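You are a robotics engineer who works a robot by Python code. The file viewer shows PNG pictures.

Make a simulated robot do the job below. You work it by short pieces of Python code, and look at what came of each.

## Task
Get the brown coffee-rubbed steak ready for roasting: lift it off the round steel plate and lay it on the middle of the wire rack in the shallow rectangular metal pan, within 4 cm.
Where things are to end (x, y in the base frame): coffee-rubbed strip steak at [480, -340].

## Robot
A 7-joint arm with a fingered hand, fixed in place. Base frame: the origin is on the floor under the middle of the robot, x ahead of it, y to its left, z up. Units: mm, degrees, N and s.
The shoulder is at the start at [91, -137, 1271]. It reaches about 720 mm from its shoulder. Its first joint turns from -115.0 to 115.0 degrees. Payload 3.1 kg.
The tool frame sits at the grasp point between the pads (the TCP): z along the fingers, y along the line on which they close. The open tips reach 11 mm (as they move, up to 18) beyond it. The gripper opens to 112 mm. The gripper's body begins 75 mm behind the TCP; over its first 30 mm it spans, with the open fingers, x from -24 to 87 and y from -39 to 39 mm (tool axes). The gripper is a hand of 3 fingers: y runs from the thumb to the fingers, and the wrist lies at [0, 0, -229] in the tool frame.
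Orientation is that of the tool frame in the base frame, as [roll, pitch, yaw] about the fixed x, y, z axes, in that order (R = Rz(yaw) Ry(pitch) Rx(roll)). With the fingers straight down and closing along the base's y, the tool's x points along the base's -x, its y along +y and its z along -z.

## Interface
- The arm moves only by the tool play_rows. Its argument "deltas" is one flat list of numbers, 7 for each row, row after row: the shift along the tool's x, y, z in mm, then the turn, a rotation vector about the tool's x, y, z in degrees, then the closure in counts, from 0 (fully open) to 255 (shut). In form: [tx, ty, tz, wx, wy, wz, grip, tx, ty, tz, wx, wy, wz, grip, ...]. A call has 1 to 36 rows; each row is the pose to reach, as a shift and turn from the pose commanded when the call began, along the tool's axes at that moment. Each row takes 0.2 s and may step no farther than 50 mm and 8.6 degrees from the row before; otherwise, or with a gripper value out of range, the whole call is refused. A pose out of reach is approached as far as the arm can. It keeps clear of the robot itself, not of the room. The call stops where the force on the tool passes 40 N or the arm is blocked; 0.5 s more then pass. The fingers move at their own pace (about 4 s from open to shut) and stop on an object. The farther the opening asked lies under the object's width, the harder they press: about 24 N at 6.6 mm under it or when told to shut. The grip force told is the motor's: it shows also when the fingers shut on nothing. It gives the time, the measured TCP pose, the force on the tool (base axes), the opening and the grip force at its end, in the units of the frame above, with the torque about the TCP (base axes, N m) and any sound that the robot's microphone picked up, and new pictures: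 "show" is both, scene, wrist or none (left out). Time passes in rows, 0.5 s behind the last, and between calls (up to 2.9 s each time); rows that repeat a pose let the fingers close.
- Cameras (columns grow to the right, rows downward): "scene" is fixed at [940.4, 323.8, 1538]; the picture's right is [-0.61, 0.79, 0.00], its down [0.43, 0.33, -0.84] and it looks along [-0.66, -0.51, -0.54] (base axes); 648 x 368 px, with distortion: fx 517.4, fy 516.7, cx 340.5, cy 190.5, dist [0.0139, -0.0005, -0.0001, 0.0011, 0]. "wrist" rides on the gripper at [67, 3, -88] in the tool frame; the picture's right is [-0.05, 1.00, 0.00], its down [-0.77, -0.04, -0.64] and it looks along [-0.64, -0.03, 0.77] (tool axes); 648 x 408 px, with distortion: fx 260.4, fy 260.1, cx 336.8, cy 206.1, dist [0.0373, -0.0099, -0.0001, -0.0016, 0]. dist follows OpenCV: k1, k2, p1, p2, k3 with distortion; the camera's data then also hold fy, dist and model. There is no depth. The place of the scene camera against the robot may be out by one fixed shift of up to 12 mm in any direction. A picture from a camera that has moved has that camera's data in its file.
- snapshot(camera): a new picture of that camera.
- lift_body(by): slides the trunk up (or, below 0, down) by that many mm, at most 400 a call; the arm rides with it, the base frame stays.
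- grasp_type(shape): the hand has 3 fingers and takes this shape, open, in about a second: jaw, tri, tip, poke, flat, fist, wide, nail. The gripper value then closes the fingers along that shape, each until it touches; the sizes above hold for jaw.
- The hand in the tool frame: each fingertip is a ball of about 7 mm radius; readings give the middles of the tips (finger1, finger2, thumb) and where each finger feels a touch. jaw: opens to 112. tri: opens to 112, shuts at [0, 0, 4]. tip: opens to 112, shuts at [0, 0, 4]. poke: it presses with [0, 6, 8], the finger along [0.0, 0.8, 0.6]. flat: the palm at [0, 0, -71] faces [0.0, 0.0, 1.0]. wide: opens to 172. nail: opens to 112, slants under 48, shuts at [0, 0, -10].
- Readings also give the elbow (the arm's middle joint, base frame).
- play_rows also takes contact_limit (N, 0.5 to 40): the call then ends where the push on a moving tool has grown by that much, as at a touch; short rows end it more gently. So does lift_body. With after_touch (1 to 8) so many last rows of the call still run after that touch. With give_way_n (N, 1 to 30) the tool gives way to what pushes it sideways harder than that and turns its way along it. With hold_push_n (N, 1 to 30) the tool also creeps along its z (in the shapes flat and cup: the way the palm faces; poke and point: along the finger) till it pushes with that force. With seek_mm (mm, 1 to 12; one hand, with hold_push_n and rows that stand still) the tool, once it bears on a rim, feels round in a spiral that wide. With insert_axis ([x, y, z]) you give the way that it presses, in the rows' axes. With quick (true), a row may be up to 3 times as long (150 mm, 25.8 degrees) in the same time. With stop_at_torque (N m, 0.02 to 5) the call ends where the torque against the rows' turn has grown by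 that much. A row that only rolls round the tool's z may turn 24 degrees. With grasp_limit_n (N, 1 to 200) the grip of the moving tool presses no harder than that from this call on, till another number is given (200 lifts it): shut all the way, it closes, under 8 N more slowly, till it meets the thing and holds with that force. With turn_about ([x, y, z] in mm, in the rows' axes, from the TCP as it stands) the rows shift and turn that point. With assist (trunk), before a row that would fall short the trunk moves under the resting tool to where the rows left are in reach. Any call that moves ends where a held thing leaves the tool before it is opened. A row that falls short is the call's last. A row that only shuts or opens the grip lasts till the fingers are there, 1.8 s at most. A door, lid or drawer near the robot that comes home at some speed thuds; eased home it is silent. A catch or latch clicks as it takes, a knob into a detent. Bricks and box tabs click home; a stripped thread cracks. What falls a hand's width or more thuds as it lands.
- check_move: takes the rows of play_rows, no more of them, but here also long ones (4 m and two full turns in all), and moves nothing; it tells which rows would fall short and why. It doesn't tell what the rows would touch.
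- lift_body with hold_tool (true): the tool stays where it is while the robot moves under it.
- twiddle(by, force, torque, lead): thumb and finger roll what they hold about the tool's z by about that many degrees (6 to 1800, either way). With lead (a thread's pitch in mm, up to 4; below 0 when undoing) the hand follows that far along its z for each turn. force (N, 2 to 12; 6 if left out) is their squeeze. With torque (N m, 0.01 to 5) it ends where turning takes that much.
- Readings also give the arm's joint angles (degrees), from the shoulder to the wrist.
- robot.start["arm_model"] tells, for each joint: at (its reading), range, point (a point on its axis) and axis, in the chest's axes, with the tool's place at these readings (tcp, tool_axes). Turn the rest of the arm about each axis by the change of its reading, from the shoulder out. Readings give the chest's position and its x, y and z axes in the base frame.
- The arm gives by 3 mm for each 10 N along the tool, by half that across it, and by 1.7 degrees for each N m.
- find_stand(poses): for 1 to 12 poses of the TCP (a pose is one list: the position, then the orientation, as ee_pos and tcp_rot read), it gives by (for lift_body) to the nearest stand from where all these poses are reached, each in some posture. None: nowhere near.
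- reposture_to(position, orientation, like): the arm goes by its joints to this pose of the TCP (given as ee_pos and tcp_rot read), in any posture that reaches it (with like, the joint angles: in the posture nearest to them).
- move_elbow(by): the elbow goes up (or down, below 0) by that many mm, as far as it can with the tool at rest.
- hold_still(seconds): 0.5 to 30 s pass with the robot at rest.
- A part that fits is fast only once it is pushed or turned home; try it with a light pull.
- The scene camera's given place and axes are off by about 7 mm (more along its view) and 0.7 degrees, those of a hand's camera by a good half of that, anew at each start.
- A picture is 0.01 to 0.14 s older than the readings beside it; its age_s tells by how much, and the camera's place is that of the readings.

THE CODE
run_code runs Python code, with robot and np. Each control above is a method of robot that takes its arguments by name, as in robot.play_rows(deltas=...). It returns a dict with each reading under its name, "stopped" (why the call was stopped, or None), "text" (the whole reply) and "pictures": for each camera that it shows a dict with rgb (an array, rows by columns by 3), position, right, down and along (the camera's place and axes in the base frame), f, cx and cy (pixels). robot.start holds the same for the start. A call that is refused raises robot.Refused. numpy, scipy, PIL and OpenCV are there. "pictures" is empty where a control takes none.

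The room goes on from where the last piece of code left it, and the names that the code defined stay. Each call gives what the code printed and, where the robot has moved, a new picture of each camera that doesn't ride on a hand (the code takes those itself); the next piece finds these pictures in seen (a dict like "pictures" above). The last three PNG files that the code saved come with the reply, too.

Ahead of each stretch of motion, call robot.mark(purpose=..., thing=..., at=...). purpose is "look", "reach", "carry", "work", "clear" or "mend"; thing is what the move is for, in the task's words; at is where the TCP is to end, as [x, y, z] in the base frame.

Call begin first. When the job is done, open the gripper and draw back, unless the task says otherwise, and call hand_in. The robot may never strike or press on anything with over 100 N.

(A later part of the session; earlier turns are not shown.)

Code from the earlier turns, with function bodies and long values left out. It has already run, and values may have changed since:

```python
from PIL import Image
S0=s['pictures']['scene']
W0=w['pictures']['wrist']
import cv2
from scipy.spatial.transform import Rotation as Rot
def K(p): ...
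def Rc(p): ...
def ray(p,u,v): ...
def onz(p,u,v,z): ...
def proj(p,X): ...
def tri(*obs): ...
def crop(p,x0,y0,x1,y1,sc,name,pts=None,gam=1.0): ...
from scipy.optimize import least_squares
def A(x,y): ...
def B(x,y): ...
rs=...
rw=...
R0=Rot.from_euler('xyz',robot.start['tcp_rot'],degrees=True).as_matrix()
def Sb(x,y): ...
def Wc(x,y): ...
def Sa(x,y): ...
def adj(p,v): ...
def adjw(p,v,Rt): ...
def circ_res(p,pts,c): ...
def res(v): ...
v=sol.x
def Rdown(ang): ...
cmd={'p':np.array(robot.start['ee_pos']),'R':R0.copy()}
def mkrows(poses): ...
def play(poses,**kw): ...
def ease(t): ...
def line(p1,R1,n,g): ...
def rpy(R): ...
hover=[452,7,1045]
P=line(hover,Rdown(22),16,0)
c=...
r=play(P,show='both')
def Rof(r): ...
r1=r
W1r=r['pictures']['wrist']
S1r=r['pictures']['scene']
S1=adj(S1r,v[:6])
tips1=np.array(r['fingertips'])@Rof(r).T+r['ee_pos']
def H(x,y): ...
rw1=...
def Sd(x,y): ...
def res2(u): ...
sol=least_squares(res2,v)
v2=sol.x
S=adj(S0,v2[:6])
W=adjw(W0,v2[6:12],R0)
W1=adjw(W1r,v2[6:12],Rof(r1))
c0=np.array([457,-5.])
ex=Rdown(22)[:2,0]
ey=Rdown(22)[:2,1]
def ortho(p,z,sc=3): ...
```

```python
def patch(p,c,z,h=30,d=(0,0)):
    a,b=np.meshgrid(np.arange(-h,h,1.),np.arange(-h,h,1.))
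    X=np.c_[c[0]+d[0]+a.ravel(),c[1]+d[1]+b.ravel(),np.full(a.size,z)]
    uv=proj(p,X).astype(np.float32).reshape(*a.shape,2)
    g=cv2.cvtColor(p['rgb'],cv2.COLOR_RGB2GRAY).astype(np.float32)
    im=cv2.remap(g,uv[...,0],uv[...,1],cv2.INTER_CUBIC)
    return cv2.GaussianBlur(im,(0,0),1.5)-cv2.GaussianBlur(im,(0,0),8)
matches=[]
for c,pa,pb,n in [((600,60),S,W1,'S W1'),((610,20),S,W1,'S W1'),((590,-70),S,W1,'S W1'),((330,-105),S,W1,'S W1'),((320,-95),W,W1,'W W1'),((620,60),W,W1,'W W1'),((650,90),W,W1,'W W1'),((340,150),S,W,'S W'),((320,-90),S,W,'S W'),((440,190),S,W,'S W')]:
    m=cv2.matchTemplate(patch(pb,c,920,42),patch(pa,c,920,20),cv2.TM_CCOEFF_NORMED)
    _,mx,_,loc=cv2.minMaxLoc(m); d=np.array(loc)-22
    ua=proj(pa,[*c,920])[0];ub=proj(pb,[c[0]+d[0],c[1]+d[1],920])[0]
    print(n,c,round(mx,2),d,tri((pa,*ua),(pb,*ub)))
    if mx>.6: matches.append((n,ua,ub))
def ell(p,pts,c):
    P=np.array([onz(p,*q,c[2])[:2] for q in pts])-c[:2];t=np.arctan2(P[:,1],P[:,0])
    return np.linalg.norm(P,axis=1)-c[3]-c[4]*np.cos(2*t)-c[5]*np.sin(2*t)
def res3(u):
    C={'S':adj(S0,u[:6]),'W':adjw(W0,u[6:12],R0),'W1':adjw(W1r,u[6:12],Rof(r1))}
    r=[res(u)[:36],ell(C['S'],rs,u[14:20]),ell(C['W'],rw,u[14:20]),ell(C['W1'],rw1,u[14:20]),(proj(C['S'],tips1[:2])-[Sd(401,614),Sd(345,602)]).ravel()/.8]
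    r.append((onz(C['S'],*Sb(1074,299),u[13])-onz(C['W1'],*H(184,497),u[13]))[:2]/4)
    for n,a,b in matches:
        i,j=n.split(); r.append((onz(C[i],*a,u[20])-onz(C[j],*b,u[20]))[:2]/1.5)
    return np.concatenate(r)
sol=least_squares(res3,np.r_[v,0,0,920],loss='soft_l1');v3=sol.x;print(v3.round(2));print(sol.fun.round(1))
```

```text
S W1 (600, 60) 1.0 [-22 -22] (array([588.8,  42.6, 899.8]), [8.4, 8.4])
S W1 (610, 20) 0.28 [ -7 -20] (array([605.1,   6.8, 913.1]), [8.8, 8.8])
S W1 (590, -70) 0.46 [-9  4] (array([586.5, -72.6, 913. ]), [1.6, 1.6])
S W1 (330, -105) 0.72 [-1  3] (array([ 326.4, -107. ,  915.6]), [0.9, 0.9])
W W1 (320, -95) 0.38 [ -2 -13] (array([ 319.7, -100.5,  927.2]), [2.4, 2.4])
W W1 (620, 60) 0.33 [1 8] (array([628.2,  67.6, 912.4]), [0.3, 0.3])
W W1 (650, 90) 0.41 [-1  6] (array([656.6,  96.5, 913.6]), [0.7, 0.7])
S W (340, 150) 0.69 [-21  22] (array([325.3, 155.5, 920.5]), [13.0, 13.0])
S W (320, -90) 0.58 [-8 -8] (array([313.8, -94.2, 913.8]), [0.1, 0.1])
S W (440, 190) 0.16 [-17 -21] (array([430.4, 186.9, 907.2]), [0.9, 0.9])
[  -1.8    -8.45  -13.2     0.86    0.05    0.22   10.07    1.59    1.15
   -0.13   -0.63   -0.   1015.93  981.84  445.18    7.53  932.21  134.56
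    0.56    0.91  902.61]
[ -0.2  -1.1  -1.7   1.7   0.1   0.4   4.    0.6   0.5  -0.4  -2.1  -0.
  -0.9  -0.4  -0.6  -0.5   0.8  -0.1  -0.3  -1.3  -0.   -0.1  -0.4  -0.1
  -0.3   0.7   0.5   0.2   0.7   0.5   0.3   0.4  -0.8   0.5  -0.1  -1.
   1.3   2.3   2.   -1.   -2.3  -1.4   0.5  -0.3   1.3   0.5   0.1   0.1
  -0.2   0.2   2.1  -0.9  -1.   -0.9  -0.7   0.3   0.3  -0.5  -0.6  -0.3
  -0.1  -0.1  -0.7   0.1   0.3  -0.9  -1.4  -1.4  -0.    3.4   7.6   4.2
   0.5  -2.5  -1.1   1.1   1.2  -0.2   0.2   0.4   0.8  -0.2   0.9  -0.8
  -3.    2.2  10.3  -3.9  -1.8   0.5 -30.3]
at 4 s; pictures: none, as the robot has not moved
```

```python
S=adj(S0,v[:6])
cmd['p']=np.array(r1['ee_pos']);cmd['R']=Rof(r1)
G=np.array([457,-5,935.])
robot.mark(purpose='reach',thing='coffee-rubbed strip steak',at=G.tolist())
r=play(line([457,-5,947],Rdown(22),6,20))
r=play([([457,-5,z],Rdown(22),20) for z in (943,939,936,935)],contact_limit=3,show='both')
r2=r;W2=adjw(r['pictures']['wrist'],v[6:12],Rof(r));S2=adj(r['pictures']['scene'],v[:6])
crop(W2,0,0,648,408,2,'a.png',gam=.8)
crop(S2,280,215,475,368,5,'b.png',gam=.8)
```

```text
t: 5.9
ee_pos: [454.6, -4.9, 946.9]
tcp_rot: [179.9, 0.1, 111.7]
wrist_force: [-0.1, 0.2, 0.3]
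wrist_torque: [0.02, -0.03, 0.01]
grip_width: 102.6
gripper_force: 0.1
shape: jaw
fingertips: [[9.8, 58.3, 4.2], [-10.4, 58.3, 4.0], [-0.1, -59.7, 3.9]]
joint angles: [18.2, -26.7, 54.6, 121.2, -0.3, 4.1, -12.9]
elbow: [402.9, -14.4, 1398.3]
joints allow a turn about the tool's z of: [200.0, -160.0]
trunk travel left (down, up): [-868.0, 122.0]
chest position: [1.4, 0.7, 1291.1]
chest axes: [[1.0, 0.0, -0.0018], [0.0, 1.0, -0.0008], [0.0018, 0.0008, 1.0]]
t: 7.0
ee_pos: [454.7, -2.8, 936.6]
tcp_rot: [-180.0, 0.1, 111.7]
wrist_force: [0.1, 0.5, -0.6]
wrist_torque: [0.01, -0.01, -0.02]
grip_width: 102.6
gripper_force: 0.0
shape: jaw
fingertips: [[9.8, 58.3, 4.2], [-10.4, 58.3, 4.0], [-0.1, -59.7, 3.9]]
joint angles: [18.0, -26.5, 57.3, 119.6, -0.3, 3.0, -12.9]
elbow: [406.0, -8.1, 1391.5]
joints allow a turn about the tool's z of: [210.0, -170.0]
trunk travel left (down, up): [-868.0, 122.0]
chest position: [1.4, 0.7, 1291.1]
chest axes: [[1.0, 0.0, -0.0019], [0.0, 1.0, -0.0008], [0.0019, 0.0008, 1.0]]
at 7 s; pictures: scene, a.png, b.png
```

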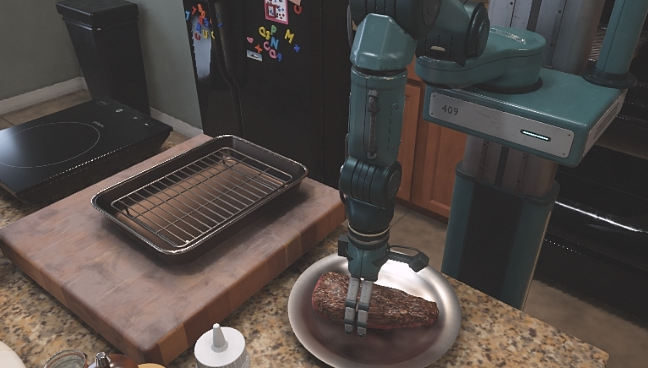

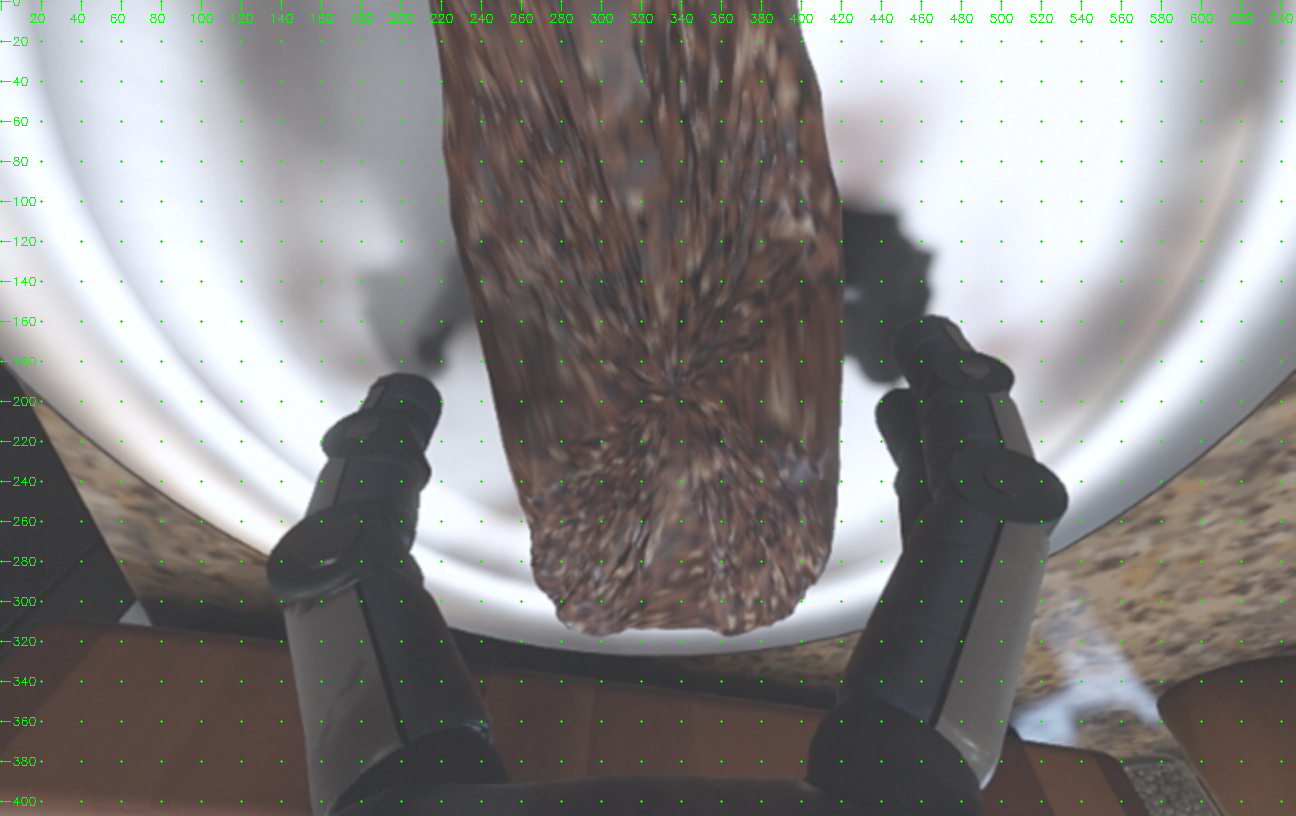

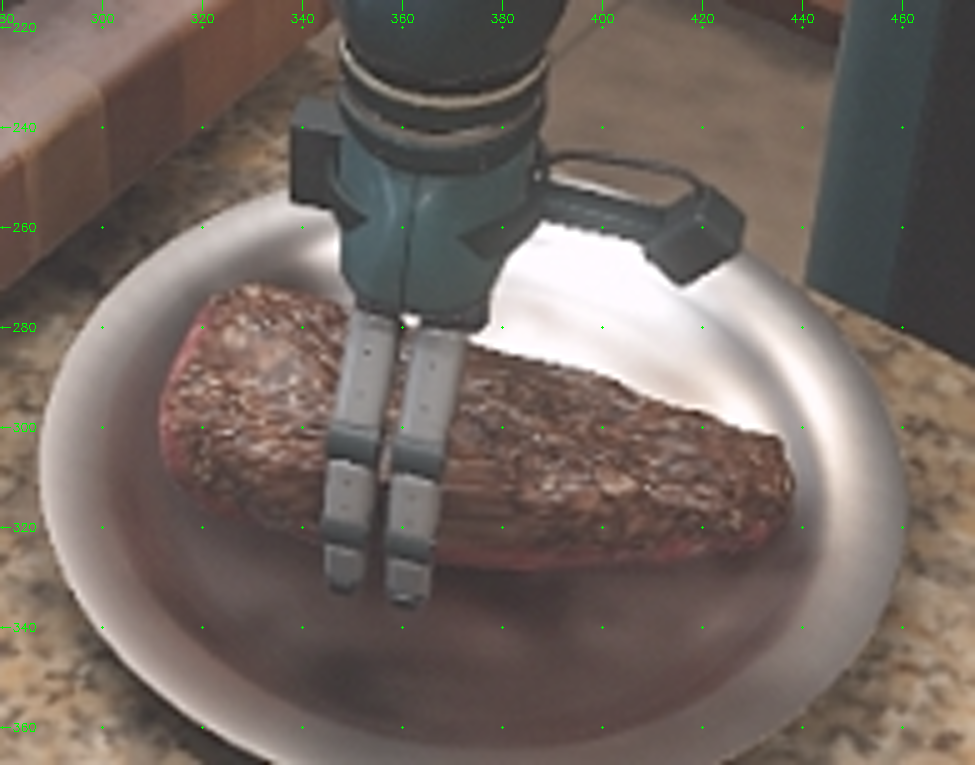

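```python
tips2=np.array(r2['fingertips'])@Rof(r2).T+r2['ee_pos']
for Wx in (W2,r2['pictures']['wrist']):
  print(proj(Wx,tips2).round().tolist())
  for h in (912,915,918,921):
    t=tips2.copy();t[:,2]=2*h-t[:,2];print(h,proj(Wx,t).round().tolist())
W1=adjw(W1r,v[6:12],Rof(r1))
print('steak top centre',tri((W1,*H(662,238)),(W2,*H(672,388))))
print('edges',[ (Rof(r2).T@(onz(W2,*H(*q),922)-r2['ee_pos'])).round(1) for q in [(485,350),(495,400),(843,330),(842,400)]])
```

```text
[[476.0, 169.0], [464.0, 207.0], [204.0, 200.0]]
912 [[445.0, 129.0], [437.0, 162.0], [232.0, 155.0]]
915 [[448.0, 134.0], [440.0, 167.0], [229.0, 160.0]]
918 [[452.0, 139.0], [443.0, 173.0], [225.0, 166.0]]
921 [[457.0, 144.0], [447.0, 179.0], [221.0, 172.0]]
[[486.0, 169.0], [472.0, 208.0], [204.0, 200.0]]
912 [[451.0, 128.0], [443.0, 162.0], [233.0, 154.0]]
915 [[455.0, 132.0], [446.0, 167.0], [229.0, 159.0]]
918 [[460.0, 138.0], [450.0, 173.0], [226.0, 165.0]]
921 [[464.0, 143.0], [454.0, 179.0], [222.0, 171.0]]
steak top centre (array([452.4,  -0.9, 935.7]), [0.9, 0.9])
edges [array([  5.6, -44. ,  14.6]), array([ -9.2, -45.6,  14.6]), array([ 7. , 38.7, 14.6]), array([-13.5,  41.7,  14.6])]
at 7 s; pictures: none, as the robot has not moved
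```

```python
robot.mark(purpose='reach',thing='coffee-rubbed strip steak',at=[456,-4,930])
r=play([([457,-5,z],Rdown(22),20) for z in (932,929.5)],contact_limit=2.5)
if not r['stopped']:
    r=play([(cmd['p'],cmd['R'],255)]*3,grasp_limit_n=18,show='both')
    r3=r;W3=adjw(r['pictures']['wrist'],v[6:12],Rof(r));S3=adj(r['pictures']['scene'],v[:6])
    crop(W3,0,0,648,408,2,'a.png',gam=.8)
    crop(S3,280,215,475,368,5,'b.png',gam=.8)
```

```text
t: 7.8
ee_pos: [455.0, -3.1, 929.7]
tcp_rot: [-180.0, 0.1, 111.7]
wrist_force: [0.1, -0.2, -0.3]
wrist_torque: [-0.01, 0.04, -0.01]
grip_width: 102.6
gripper_force: 0.0
shape: jaw
fingertips: [[9.8, 58.3, 4.2], [-10.4, 58.3, 4.0], [-0.1, -59.7, 3.9]]
joint angles: [18.0, -26.4, 58.7, 118.8, -0.3, 2.3, -12.9]
elbow: [408.8, -10.7, 1384.9]
joints allow a turn about the tool's z of: [270.0, -170.0]
trunk travel left (down, up): [-868.0, 122.0]
chest position: [1.4, 0.7, 1291.1]
chest axes: [[1.0, 0.0, -0.0019], [0.0, 1.0, -0.0008], [0.0019, 0.0008, 1.0]]
t: 11.3
ee_pos: [455.2, -3.3, 929.6]
tcp_rot: [179.8, 0.1, 111.7]
wrist_force: [0.1, 0.1, 0.3]
mean force: [0.67, 0.28, 0.12]
wrist_torque: [0.04, -0.09, 0.02]
grip_width: 40.6
gripper_force: 18.2
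shape: jaw
fingertips: [[9.9, 26.0, 4.2], [-9.9, 26.6, 4.2], [0.1, -25.0, 1.6]]
touch: [-, [-9.3, 28.6, 11.9], -]
joint angles: [18.1, -26.5, 58.6, 119.0, -0.2, 2.0, -13.1]
elbow: [408.8, -10.7, 1384.9]
joints allow a turn about the tool's z of: [270.0, -170.0]
trunk travel left (down, up): [-868.0, 122.0]
chest position: [2.7, 1.4, 1291.4]
chest axes: [[1.0, 0.0, -0.0021], [0.0, 1.0, -0.0008], [0.0021, 0.0008, 1.0]]
at 12 s; pictures: scene, a.png, b.png
```

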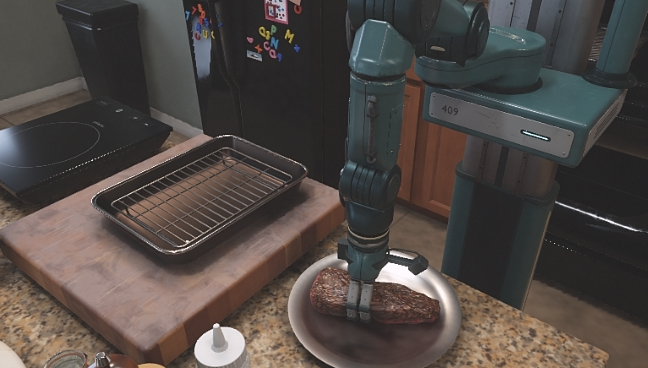

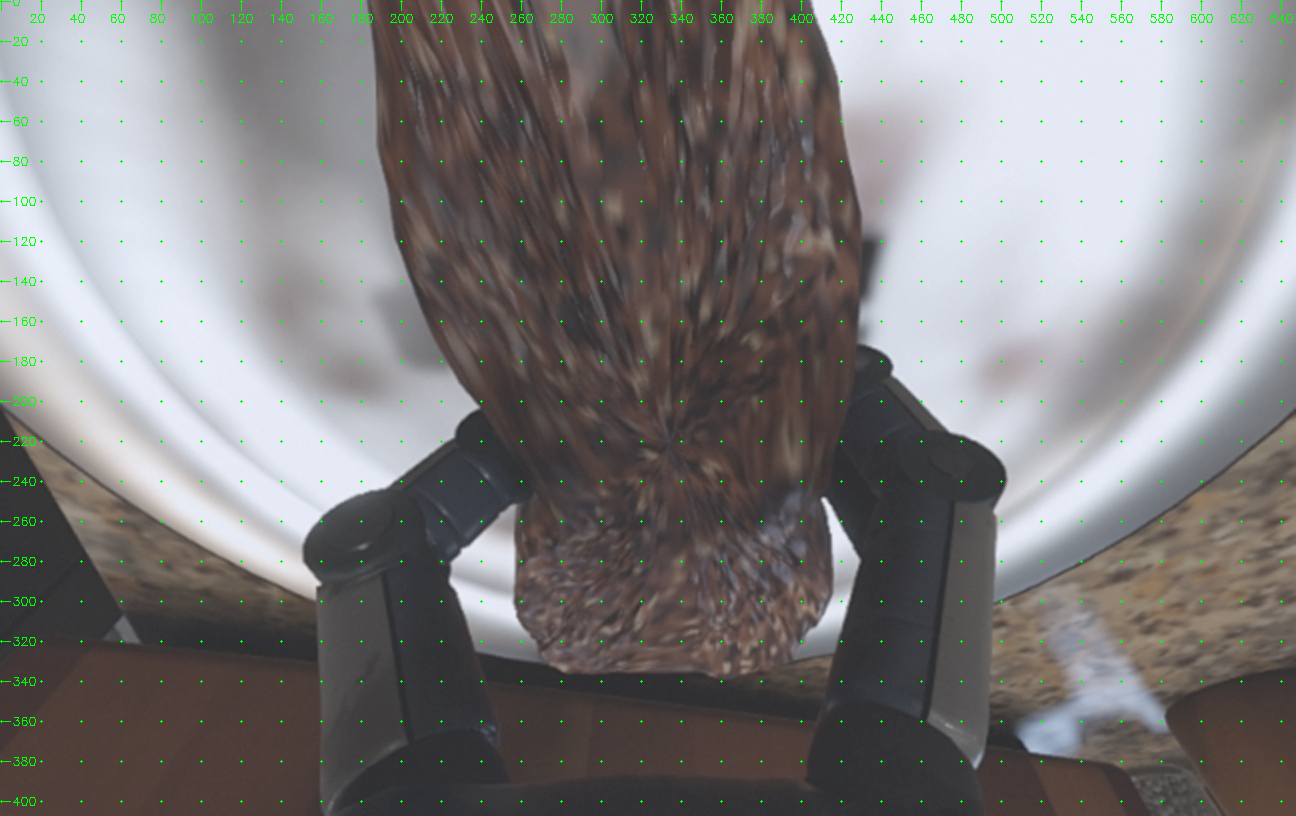

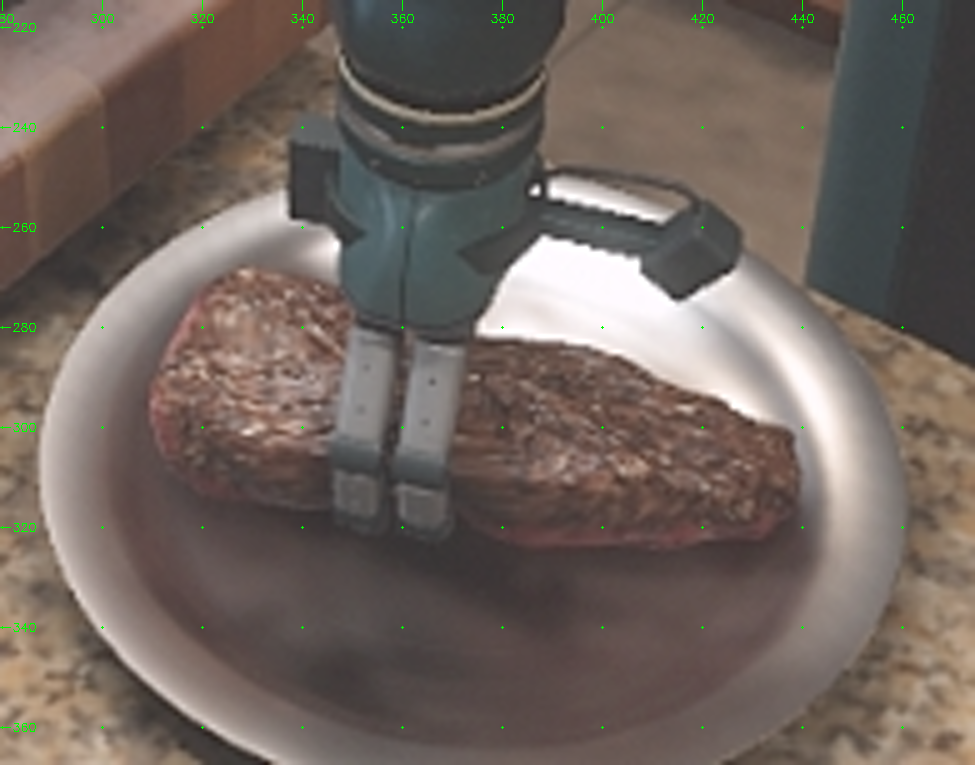

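```python
robot.mark(purpose='carry',thing='coffee-rubbed strip steak',at=[458,-15,1060])
r=play(line([458,-15,1060],Rdown(22),10,255),show='both')
r4=r;W4=adjw(r['pictures']['wrist'],v[6:12],Rof(r));S4=adj(r['pictures']['scene'],v[:6])
crop(W4,0,0,648,408,2,'a.png',gam=.8)
p=np.array(r['ee_pos']);ex3=Rof(r)[:,0]
crop(S4,270,150,475,368,5,'b.png',gam=.8,pts=[p+ex3*b+[0,0,dz] for b in (-80,0,100) for dz in (0,-20,-40,-60)])
```

```text
t: 14.1
ee_pos: [455.2, -14.2, 1061.7]
tcp_rot: [179.9, 0.1, 111.7]
wrist_force: [0.2, -0.3, -3.1]
wrist_torque: [0.02, -0.02, -0.01]
grip_width: 24.3
gripper_force: 17.9
shape: jaw
fingertips: [[10.4, 14.7, 3.2], [-10.0, 17.2, 2.3], [0.3, -15.2, 0.4]]
joint angles: [19.1, -26.0, 27.7, 128.0, 0.0, 24.1, -14.8]
elbow: [328.9, -28.7, 1482.7]
joints allow a turn about the tool's z of: [200.0, -160.0]
trunk travel left (down, up): [-868.0, 122.0]
chest position: [2.5, 1.2, 1291.3]
chest axes: [[1.0, 0.0, -0.002], [0.0, 1.0, -0.0007], [0.002, 0.0007, 1.0]]
at 14 s; pictures: scene, a.png, b.png
```

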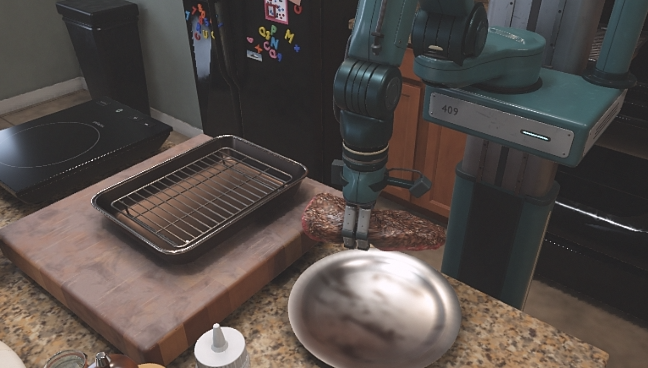

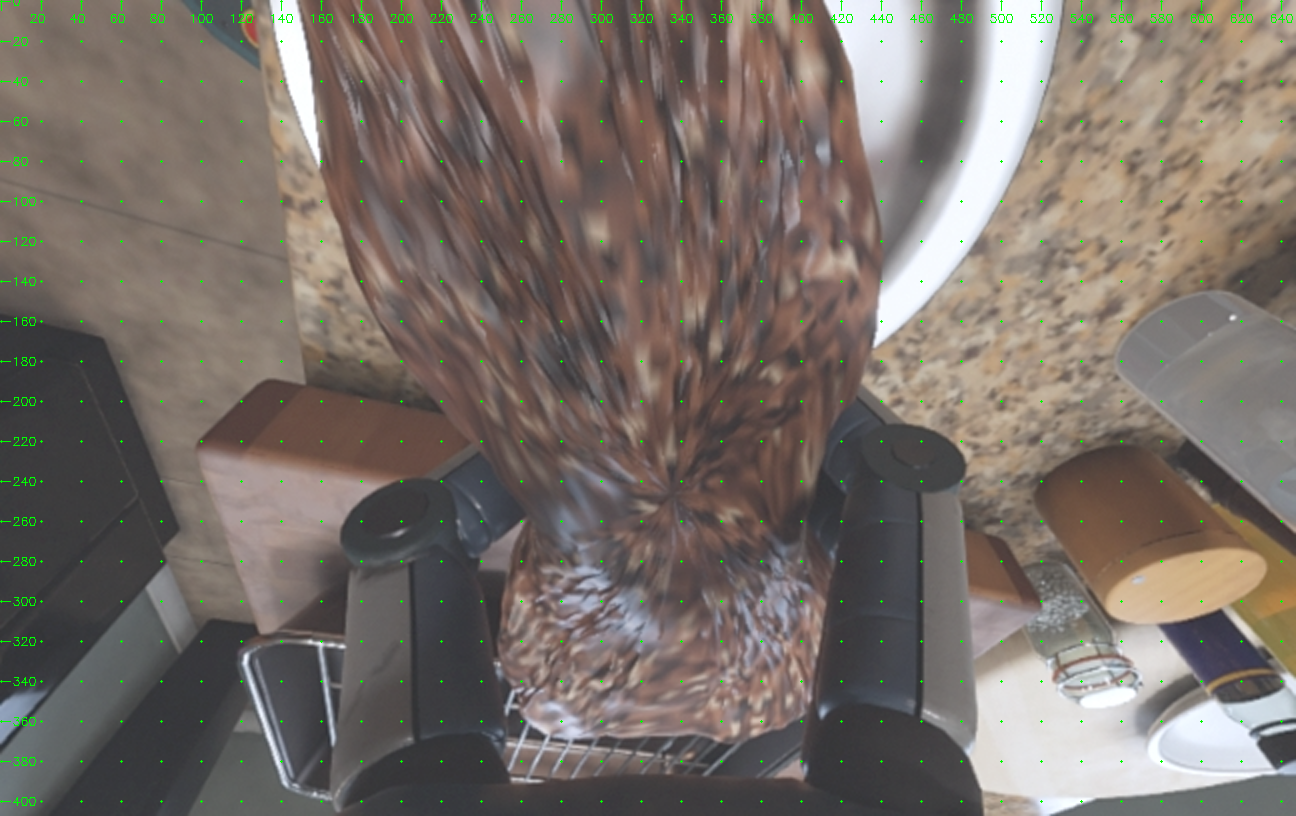

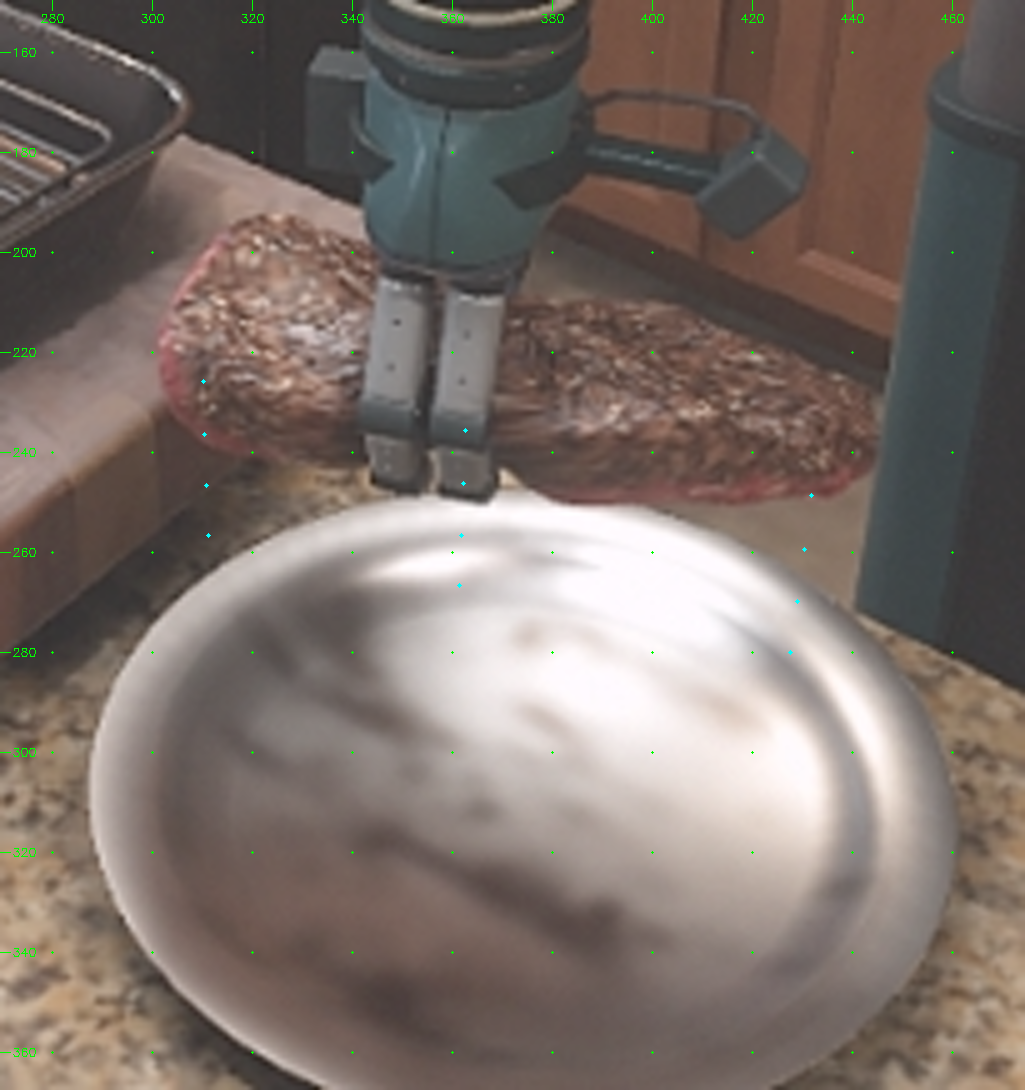

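```python
def bez(c1,c2,p1,R1,n,g):
    p0=cmd['p'];rv=Rot.from_matrix(cmd['R'].T@R1).as_rotvec();out=[]
    for i in range(1,n+1):
        t=ease(i/n);p=(1-t)**3*p0+3*(1-t)**2*t*np.array(c1)+3*(1-t)*t*t*np.array(c2)+t**3*np.array(p1)
        out.append((p,cmd['R']@Rot.from_rotvec(rv*ease(min(1,i/(n-2)))).as_matrix(),g))
    return out
P=bez([461,-70,1115],[486,-340,1125],[486,-341,1048],Rdown(90),20,210)
print(np.linalg.norm(np.diff([p for p,_,_ in P],axis=0),axis=1).max())
c=robot.check_move(deltas=mkrows(P));print(c['text'])
robot.mark(purpose='carry',thing='coffee-rubbed strip steak',at=[485,-340,1030])
if 'every row is in reach' in c['text']:
    r=play(P,show='both')
    r5=r;W5=adjw(r['pictures']['wrist'],v[6:12],Rof(r));S5=adj(r['pictures']['scene'],v[:6])
    crop(W5,0,0,648,408,2,'a.png',gam=.8)
    crop(S5,80,90,330,290,4,'b.png',gam=.8,pts=[[480,-340,1018]])
```

```text
35.3807338444126
every row is in reach
fingertips at the last pose, as now bent (base frame): [[472.0, -325.0, 1044.0], [492.0, -324.0, 1044.0], [482.0, -355.0, 1046.0]]
t: 19.4
ee_pos: [482.2, -339.6, 1047.4]
tcp_rot: [179.8, -0.1, 179.9]
wrist_force: [-0.1, 0.2, -2.9]
wrist_torque: [-0.01, -0.04, 0.0]
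grip_width: 22.4
gripper_force: 11.6
shape: jaw
fingertips: [[10.3, 15.8, 4.2], [-9.4, 17.7, 3.9], [-0.2, -18.3, 3.0]]
joint angles: [50.6, -15.8, 54.6, 76.4, 0.1, 49.2, -124.7]
elbow: [321.2, -230.2, 1401.0]
joints allow a turn about the tool's z of: [310.0, -50.0]
trunk travel left (down, up): [-868.0, 122.0]
chest position: [2.0, -1.9, 1292.3]
chest axes: [[1.0, 0.0, -0.0018], [0.0, 1.0, 0.0012], [0.0018, -0.0012, 1.0]]
at 19 s; pictures: scene, a.png, b.png
```

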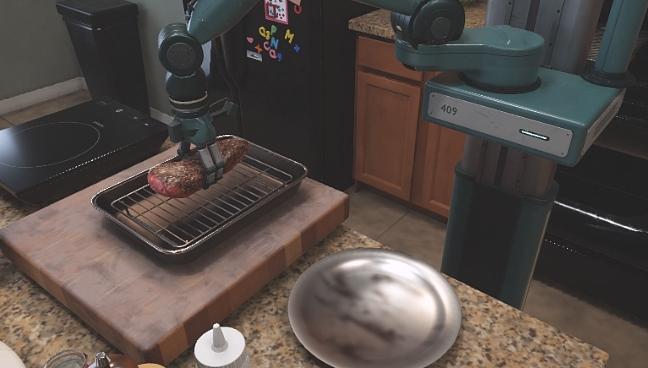

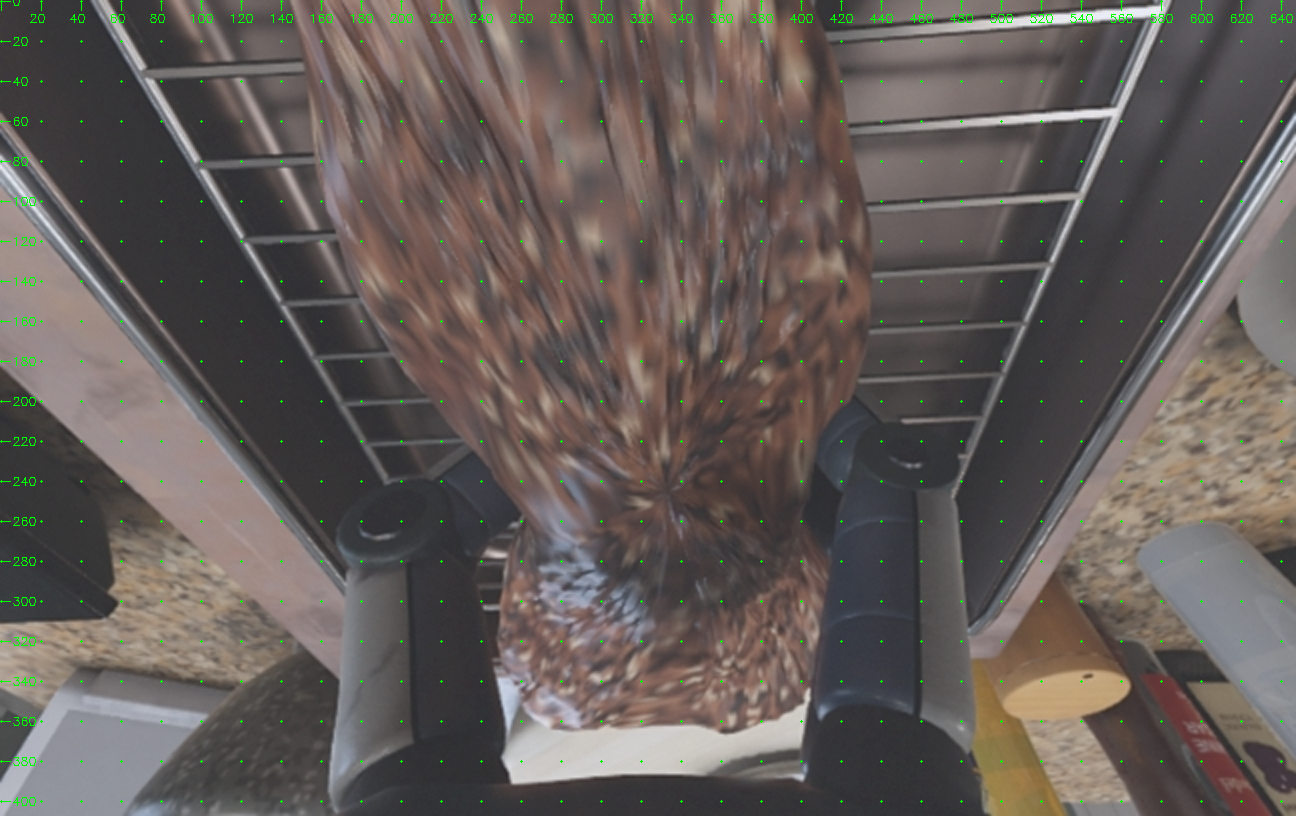

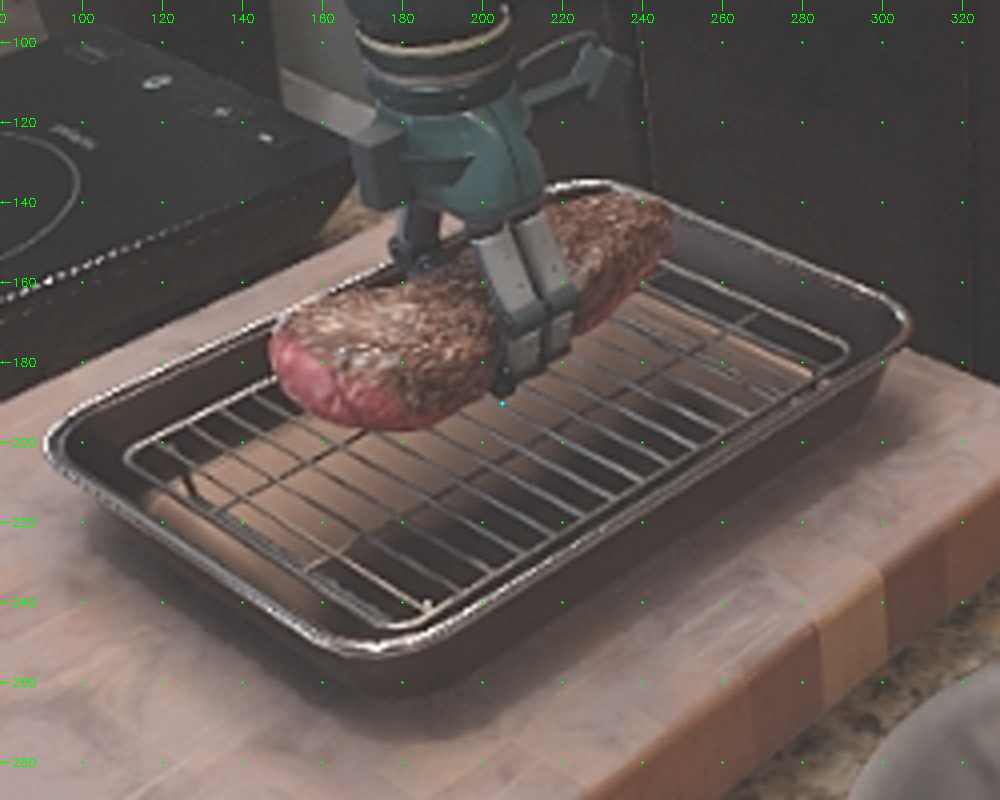

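```python
W=adjw(W0,v[6:12],R0)
for z in (1012,1015,1018,1021):
    print(z,'near',[onz(W5,*H(*q),z)[:2].round(1).tolist() for q in [(143,73),(1161,8),(312,359),(1024,324)]],'far',[onz(W,*Wc(*q),z)[:2].round(1).tolist() for q in [(197,463),(803,436),(243,616),(784,595)]])
```

```text
1012 near [[422.1, -440.6], [421.5, -243.1], [489.7, -441.2], [489.1, -243.1]] far [[376.8, -437.2], [376.1, -245.6], [441.4, -437.8], [441.3, -245.2]]
1015 near [[421.9, -438.1], [421.3, -245.3], [487.8, -438.7], [487.3, -245.3]] far [[375.0, -436.0], [374.3, -246.3], [438.8, -436.5], [438.7, -246.0]]
1018 near [[421.6, -435.6], [421.1, -247.5], [486.0, -436.2], [485.5, -247.5]] far [[373.1, -434.7], [372.4, -247.1], [436.3, -435.3], [436.2, -246.7]]
1021 near [[421.4, -433.2], [420.8, -249.7], [484.1, -433.7], [483.6, -249.7]] far [[371.2, -433.5], [370.5, -247.9], [433.7, -434.0], [433.6, -247.5]]
at 19 s; pictures: none, as the robot has not moved
```

```python
robot.mark(purpose='carry',thing='coffee-rubbed strip steak',at=[484,-340,1032])
r=play([([487,-341,z],Rdown(90),210) for z in (1044,1039,1035,1032.5)],contact_limit=4)
if not r['stopped']:
    robot.mark(purpose='clear',thing='coffee-rubbed strip steak',at=[484,-340,1032])
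    r=play([(cmd['p'],cmd['R'],10)]*2,show='both')
    r6=r;W6=adjw(r['pictures']['wrist'],v[6:12],Rof(r));S6=adj(r['pictures']['scene'],v[:6])
    crop(W6,0,0,648,408,2,'a.png',gam=.8)
    crop(S6,80,90,330,290,4,'b.png',gam=.8,pts=[[480,-340,1018]])
```

```text
t: 20.6
ee_pos: [482.4, -341.5, 1032.3]
tcp_rot: [179.8, -0.1, 179.9]
wrist_force: [0.6, 0.5, -4.3]
wrist_torque: [0.02, 0.01, -0.02]
grip_width: 22.8
gripper_force: 11.6
shape: jaw
fingertips: [[10.3, 15.8, 4.2], [-9.4, 17.7, 3.9], [-0.2, -18.3, 3.0]]
joint angles: [50.4, -15.5, 57.1, 75.5, 0.1, 47.6, -124.8]
elbow: [325.3, -234.0, 1391.6]
joints allow a turn about the tool's z of: [310.0, -50.0]
trunk travel left (down, up): [-868.0, 122.0]
chest position: [2.0, -2.0, 1292.3]
chest axes: [[1.0, 0.0, -0.0018], [0.0, 1.0, 0.0013], [0.0018, -0.0013, 1.0]]
t: 22.1
ee_pos: [482.5, -341.0, 1032.4]
tcp_rot: [179.8, -0.1, 179.9]
wrist_force: [0.2, -0.2, 0.9]
mean force: [0.06, -0.16, 0.03]
wrist_torque: [0.03, 0.0, 0.03]
grip_width: 107.3
gripper_force: 0.0
shape: jaw
fingertips: [[9.1, 61.0, 4.1], [-9.7, 60.8, 4.2], [0.5, -60.6, 3.2]]
joint angles: [50.4, -15.5, 57.1, 75.4, 0.1, 47.6, -124.8]
elbow: [325.7, -230.6, 1392.3]
joints allow a turn about the tool's z of: [310.0, -50.0]
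trunk travel left (down, up): [-868.0, 122.0]
chest position: [1.6, -1.6, 1292.4]
chest axes: [[1.0, 0.0, -0.0015], [0.0, 1.0, 0.001], [0.0015, -0.001, 1.0]]
at 22 s; pictures: scene, a.png, b.png
```

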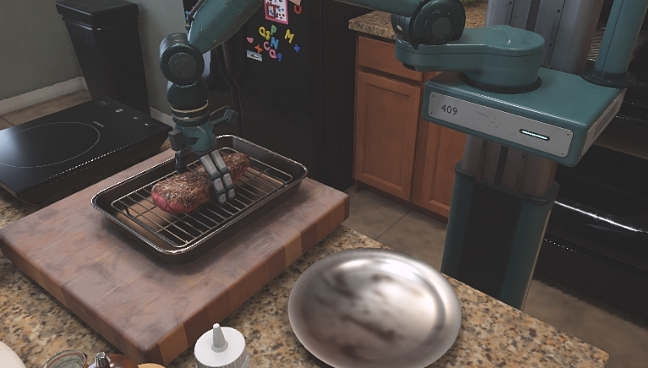

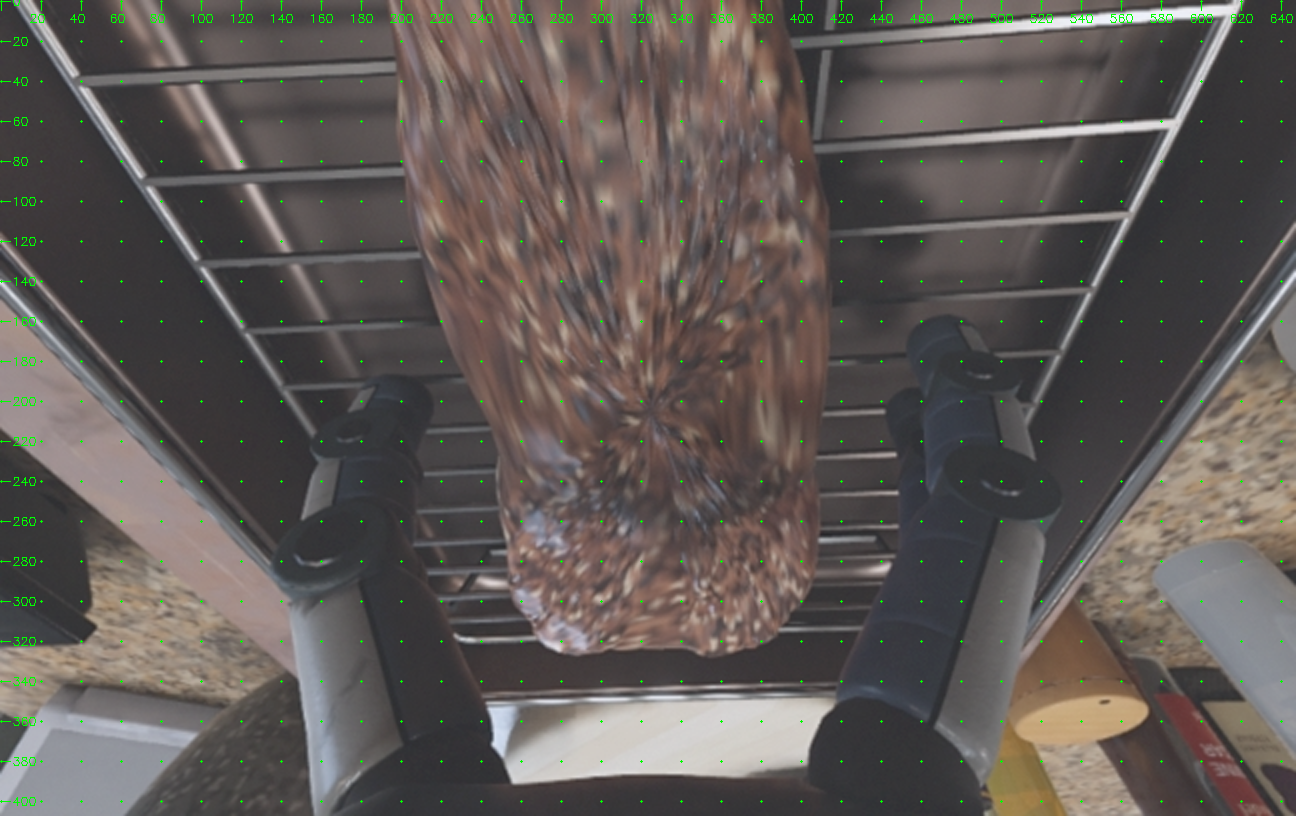

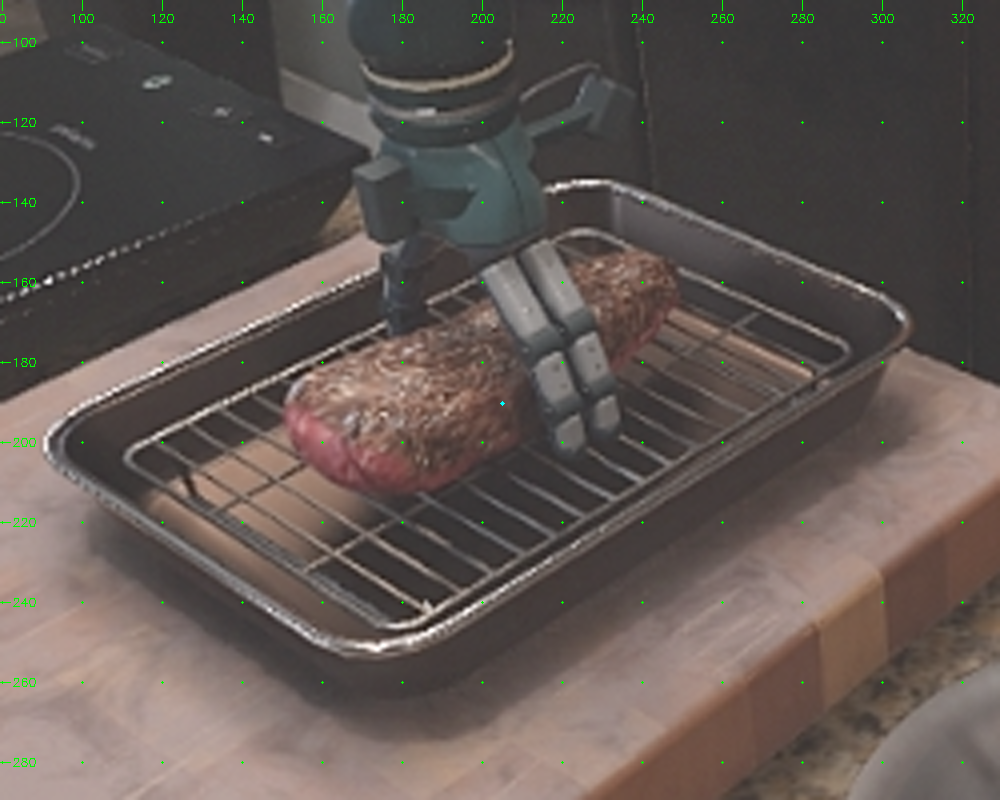

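```python
robot.mark(purpose='clear',thing='coffee-rubbed strip steak',at=[400,-335,1200])
r=play(bez([487,-341,1130],[470,-340,1170],[400,-335,1200],Rdown(90),10,0),show='both')
r7=r;W7=adjw(r['pictures']['wrist'],v[6:12],Rof(r));S7=adj(r['pictures']['scene'],v[:6])
ring=[[480+40*np.cos(t),-340+40*np.sin(t),1035] for t in np.linspace(0,2*np.pi,24)]+[[480,-340,1035]]
crop(W7,0,0,648,408,2,'a.png',gam=.8,pts=ring)
crop(S7,80,90,330,290,4,'b.png',gam=.8,pts=ring)
```

```text
t: 24.6
ee_pos: [395.7, -335.2, 1200.5]
tcp_rot: [179.8, -0.1, 179.9]
wrist_force: [0.6, -0.6, -0.5]
wrist_torque: [0.03, 0.02, 0.0]
grip_width: 111.1
gripper_force: 0.1
shape: jaw
fingertips: [[10.6, 63.3, 4.0], [-10.0, 62.9, 4.1], [0.4, -62.7, 3.1]]
joint angles: [59.8, -21.0, 22.2, 93.3, 0.0, 64.7, -128.7]
elbow: [225.0, -195.4, 1497.0]
joints allow a turn about the tool's z of: [320.0, -50.0]
trunk travel left (down, up): [-868.0, 122.0]
chest position: [1.7, -0.6, 1292.1]
chest axes: [[1.0, 0.0, -0.0009], [0.0, 1.0, 0.0009], [0.0009, -0.0009, 1.0]]
at 25 s; pictures: scene, a.png, b.png
```

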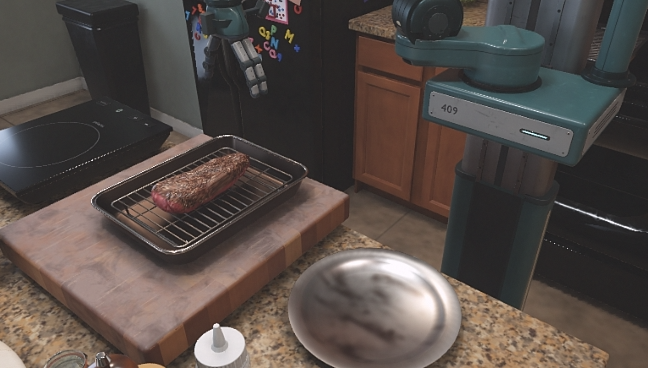

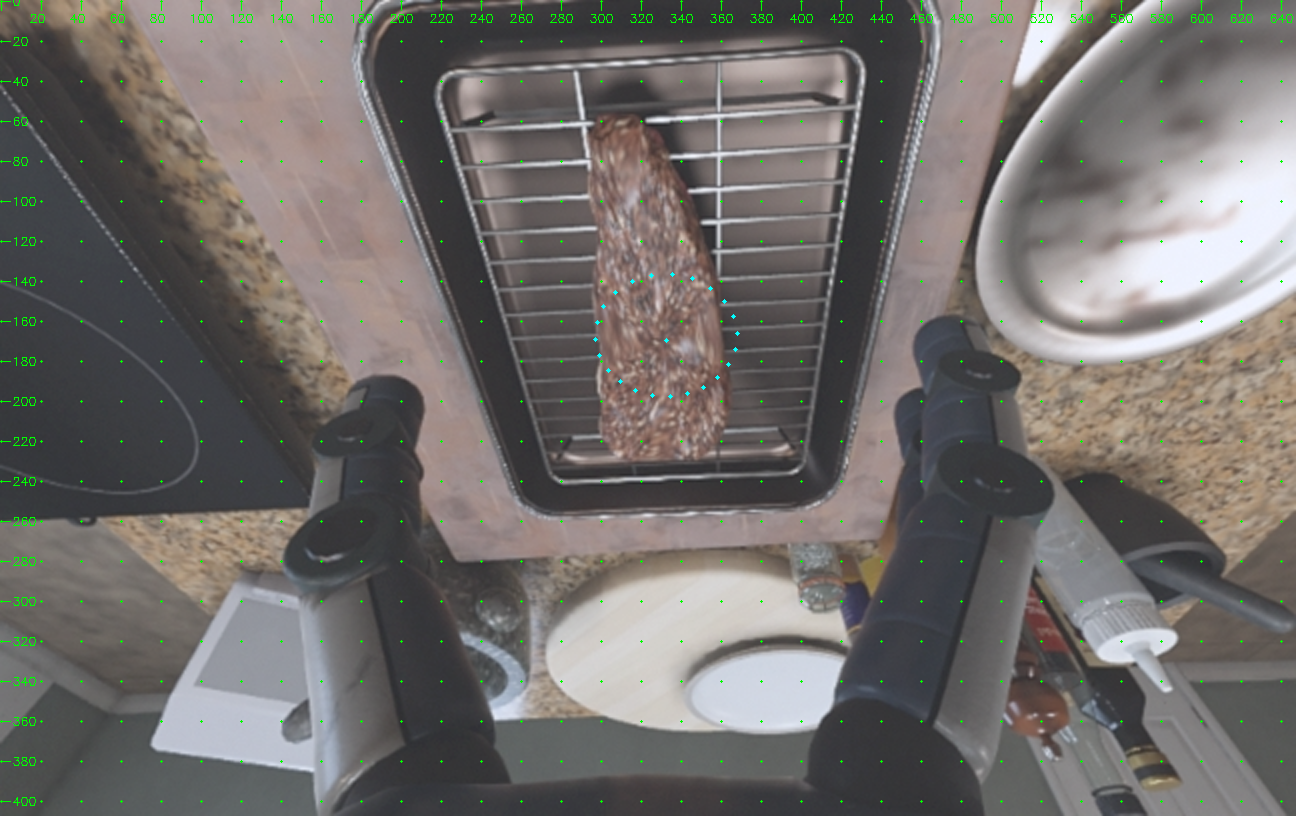

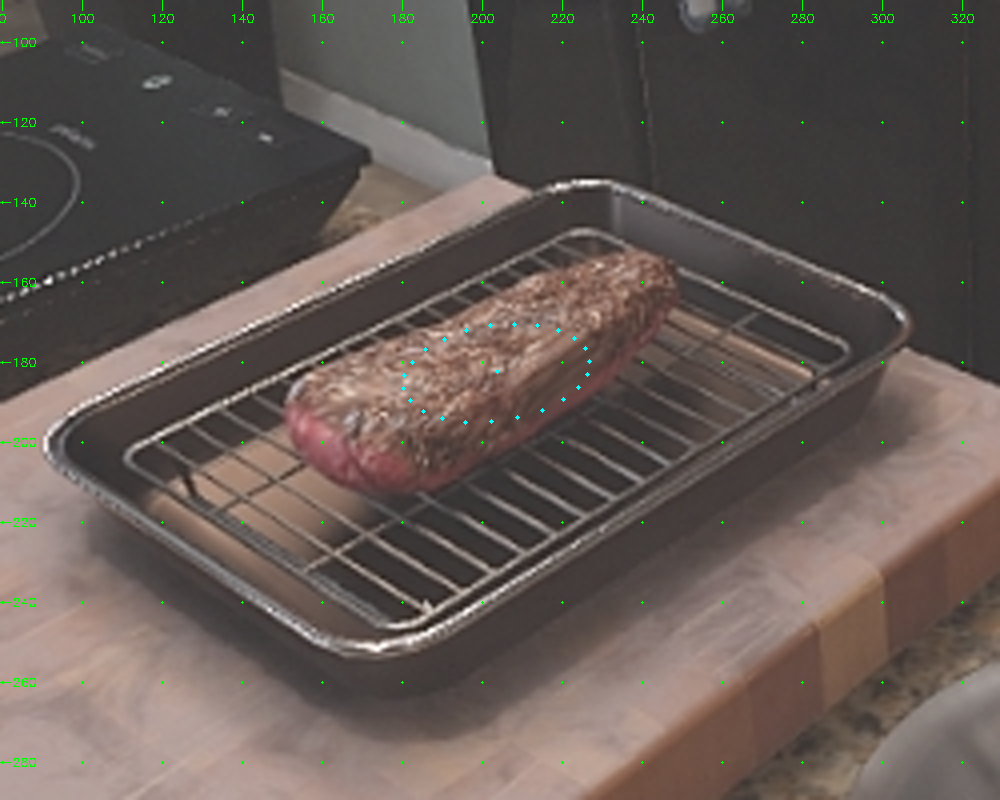

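```python
o=np.array([onz(W7,*H(*q),1038)[:2] for q in [(596,118),(640,116),(668,150),(700,220),(722,300),(730,380),(724,435),(705,459),(622,459),(602,435),(595,330),(597,250),(589,175)]],np.float32)
m=cv2.moments(o);print('centroid',m['m10']/m['m00'],m['m01']/m['m00'],'extent',o.min(0),o.max(0))
```

```text
centroid 481.6239489028874 -344.6406052040629 extent [ 367.56427 -385.8014 ] [ 572.24713 -303.79437]
at 25 s; pictures: none, as the robot has not moved
```

Request:
hand_in()

```text
Handed in.
```

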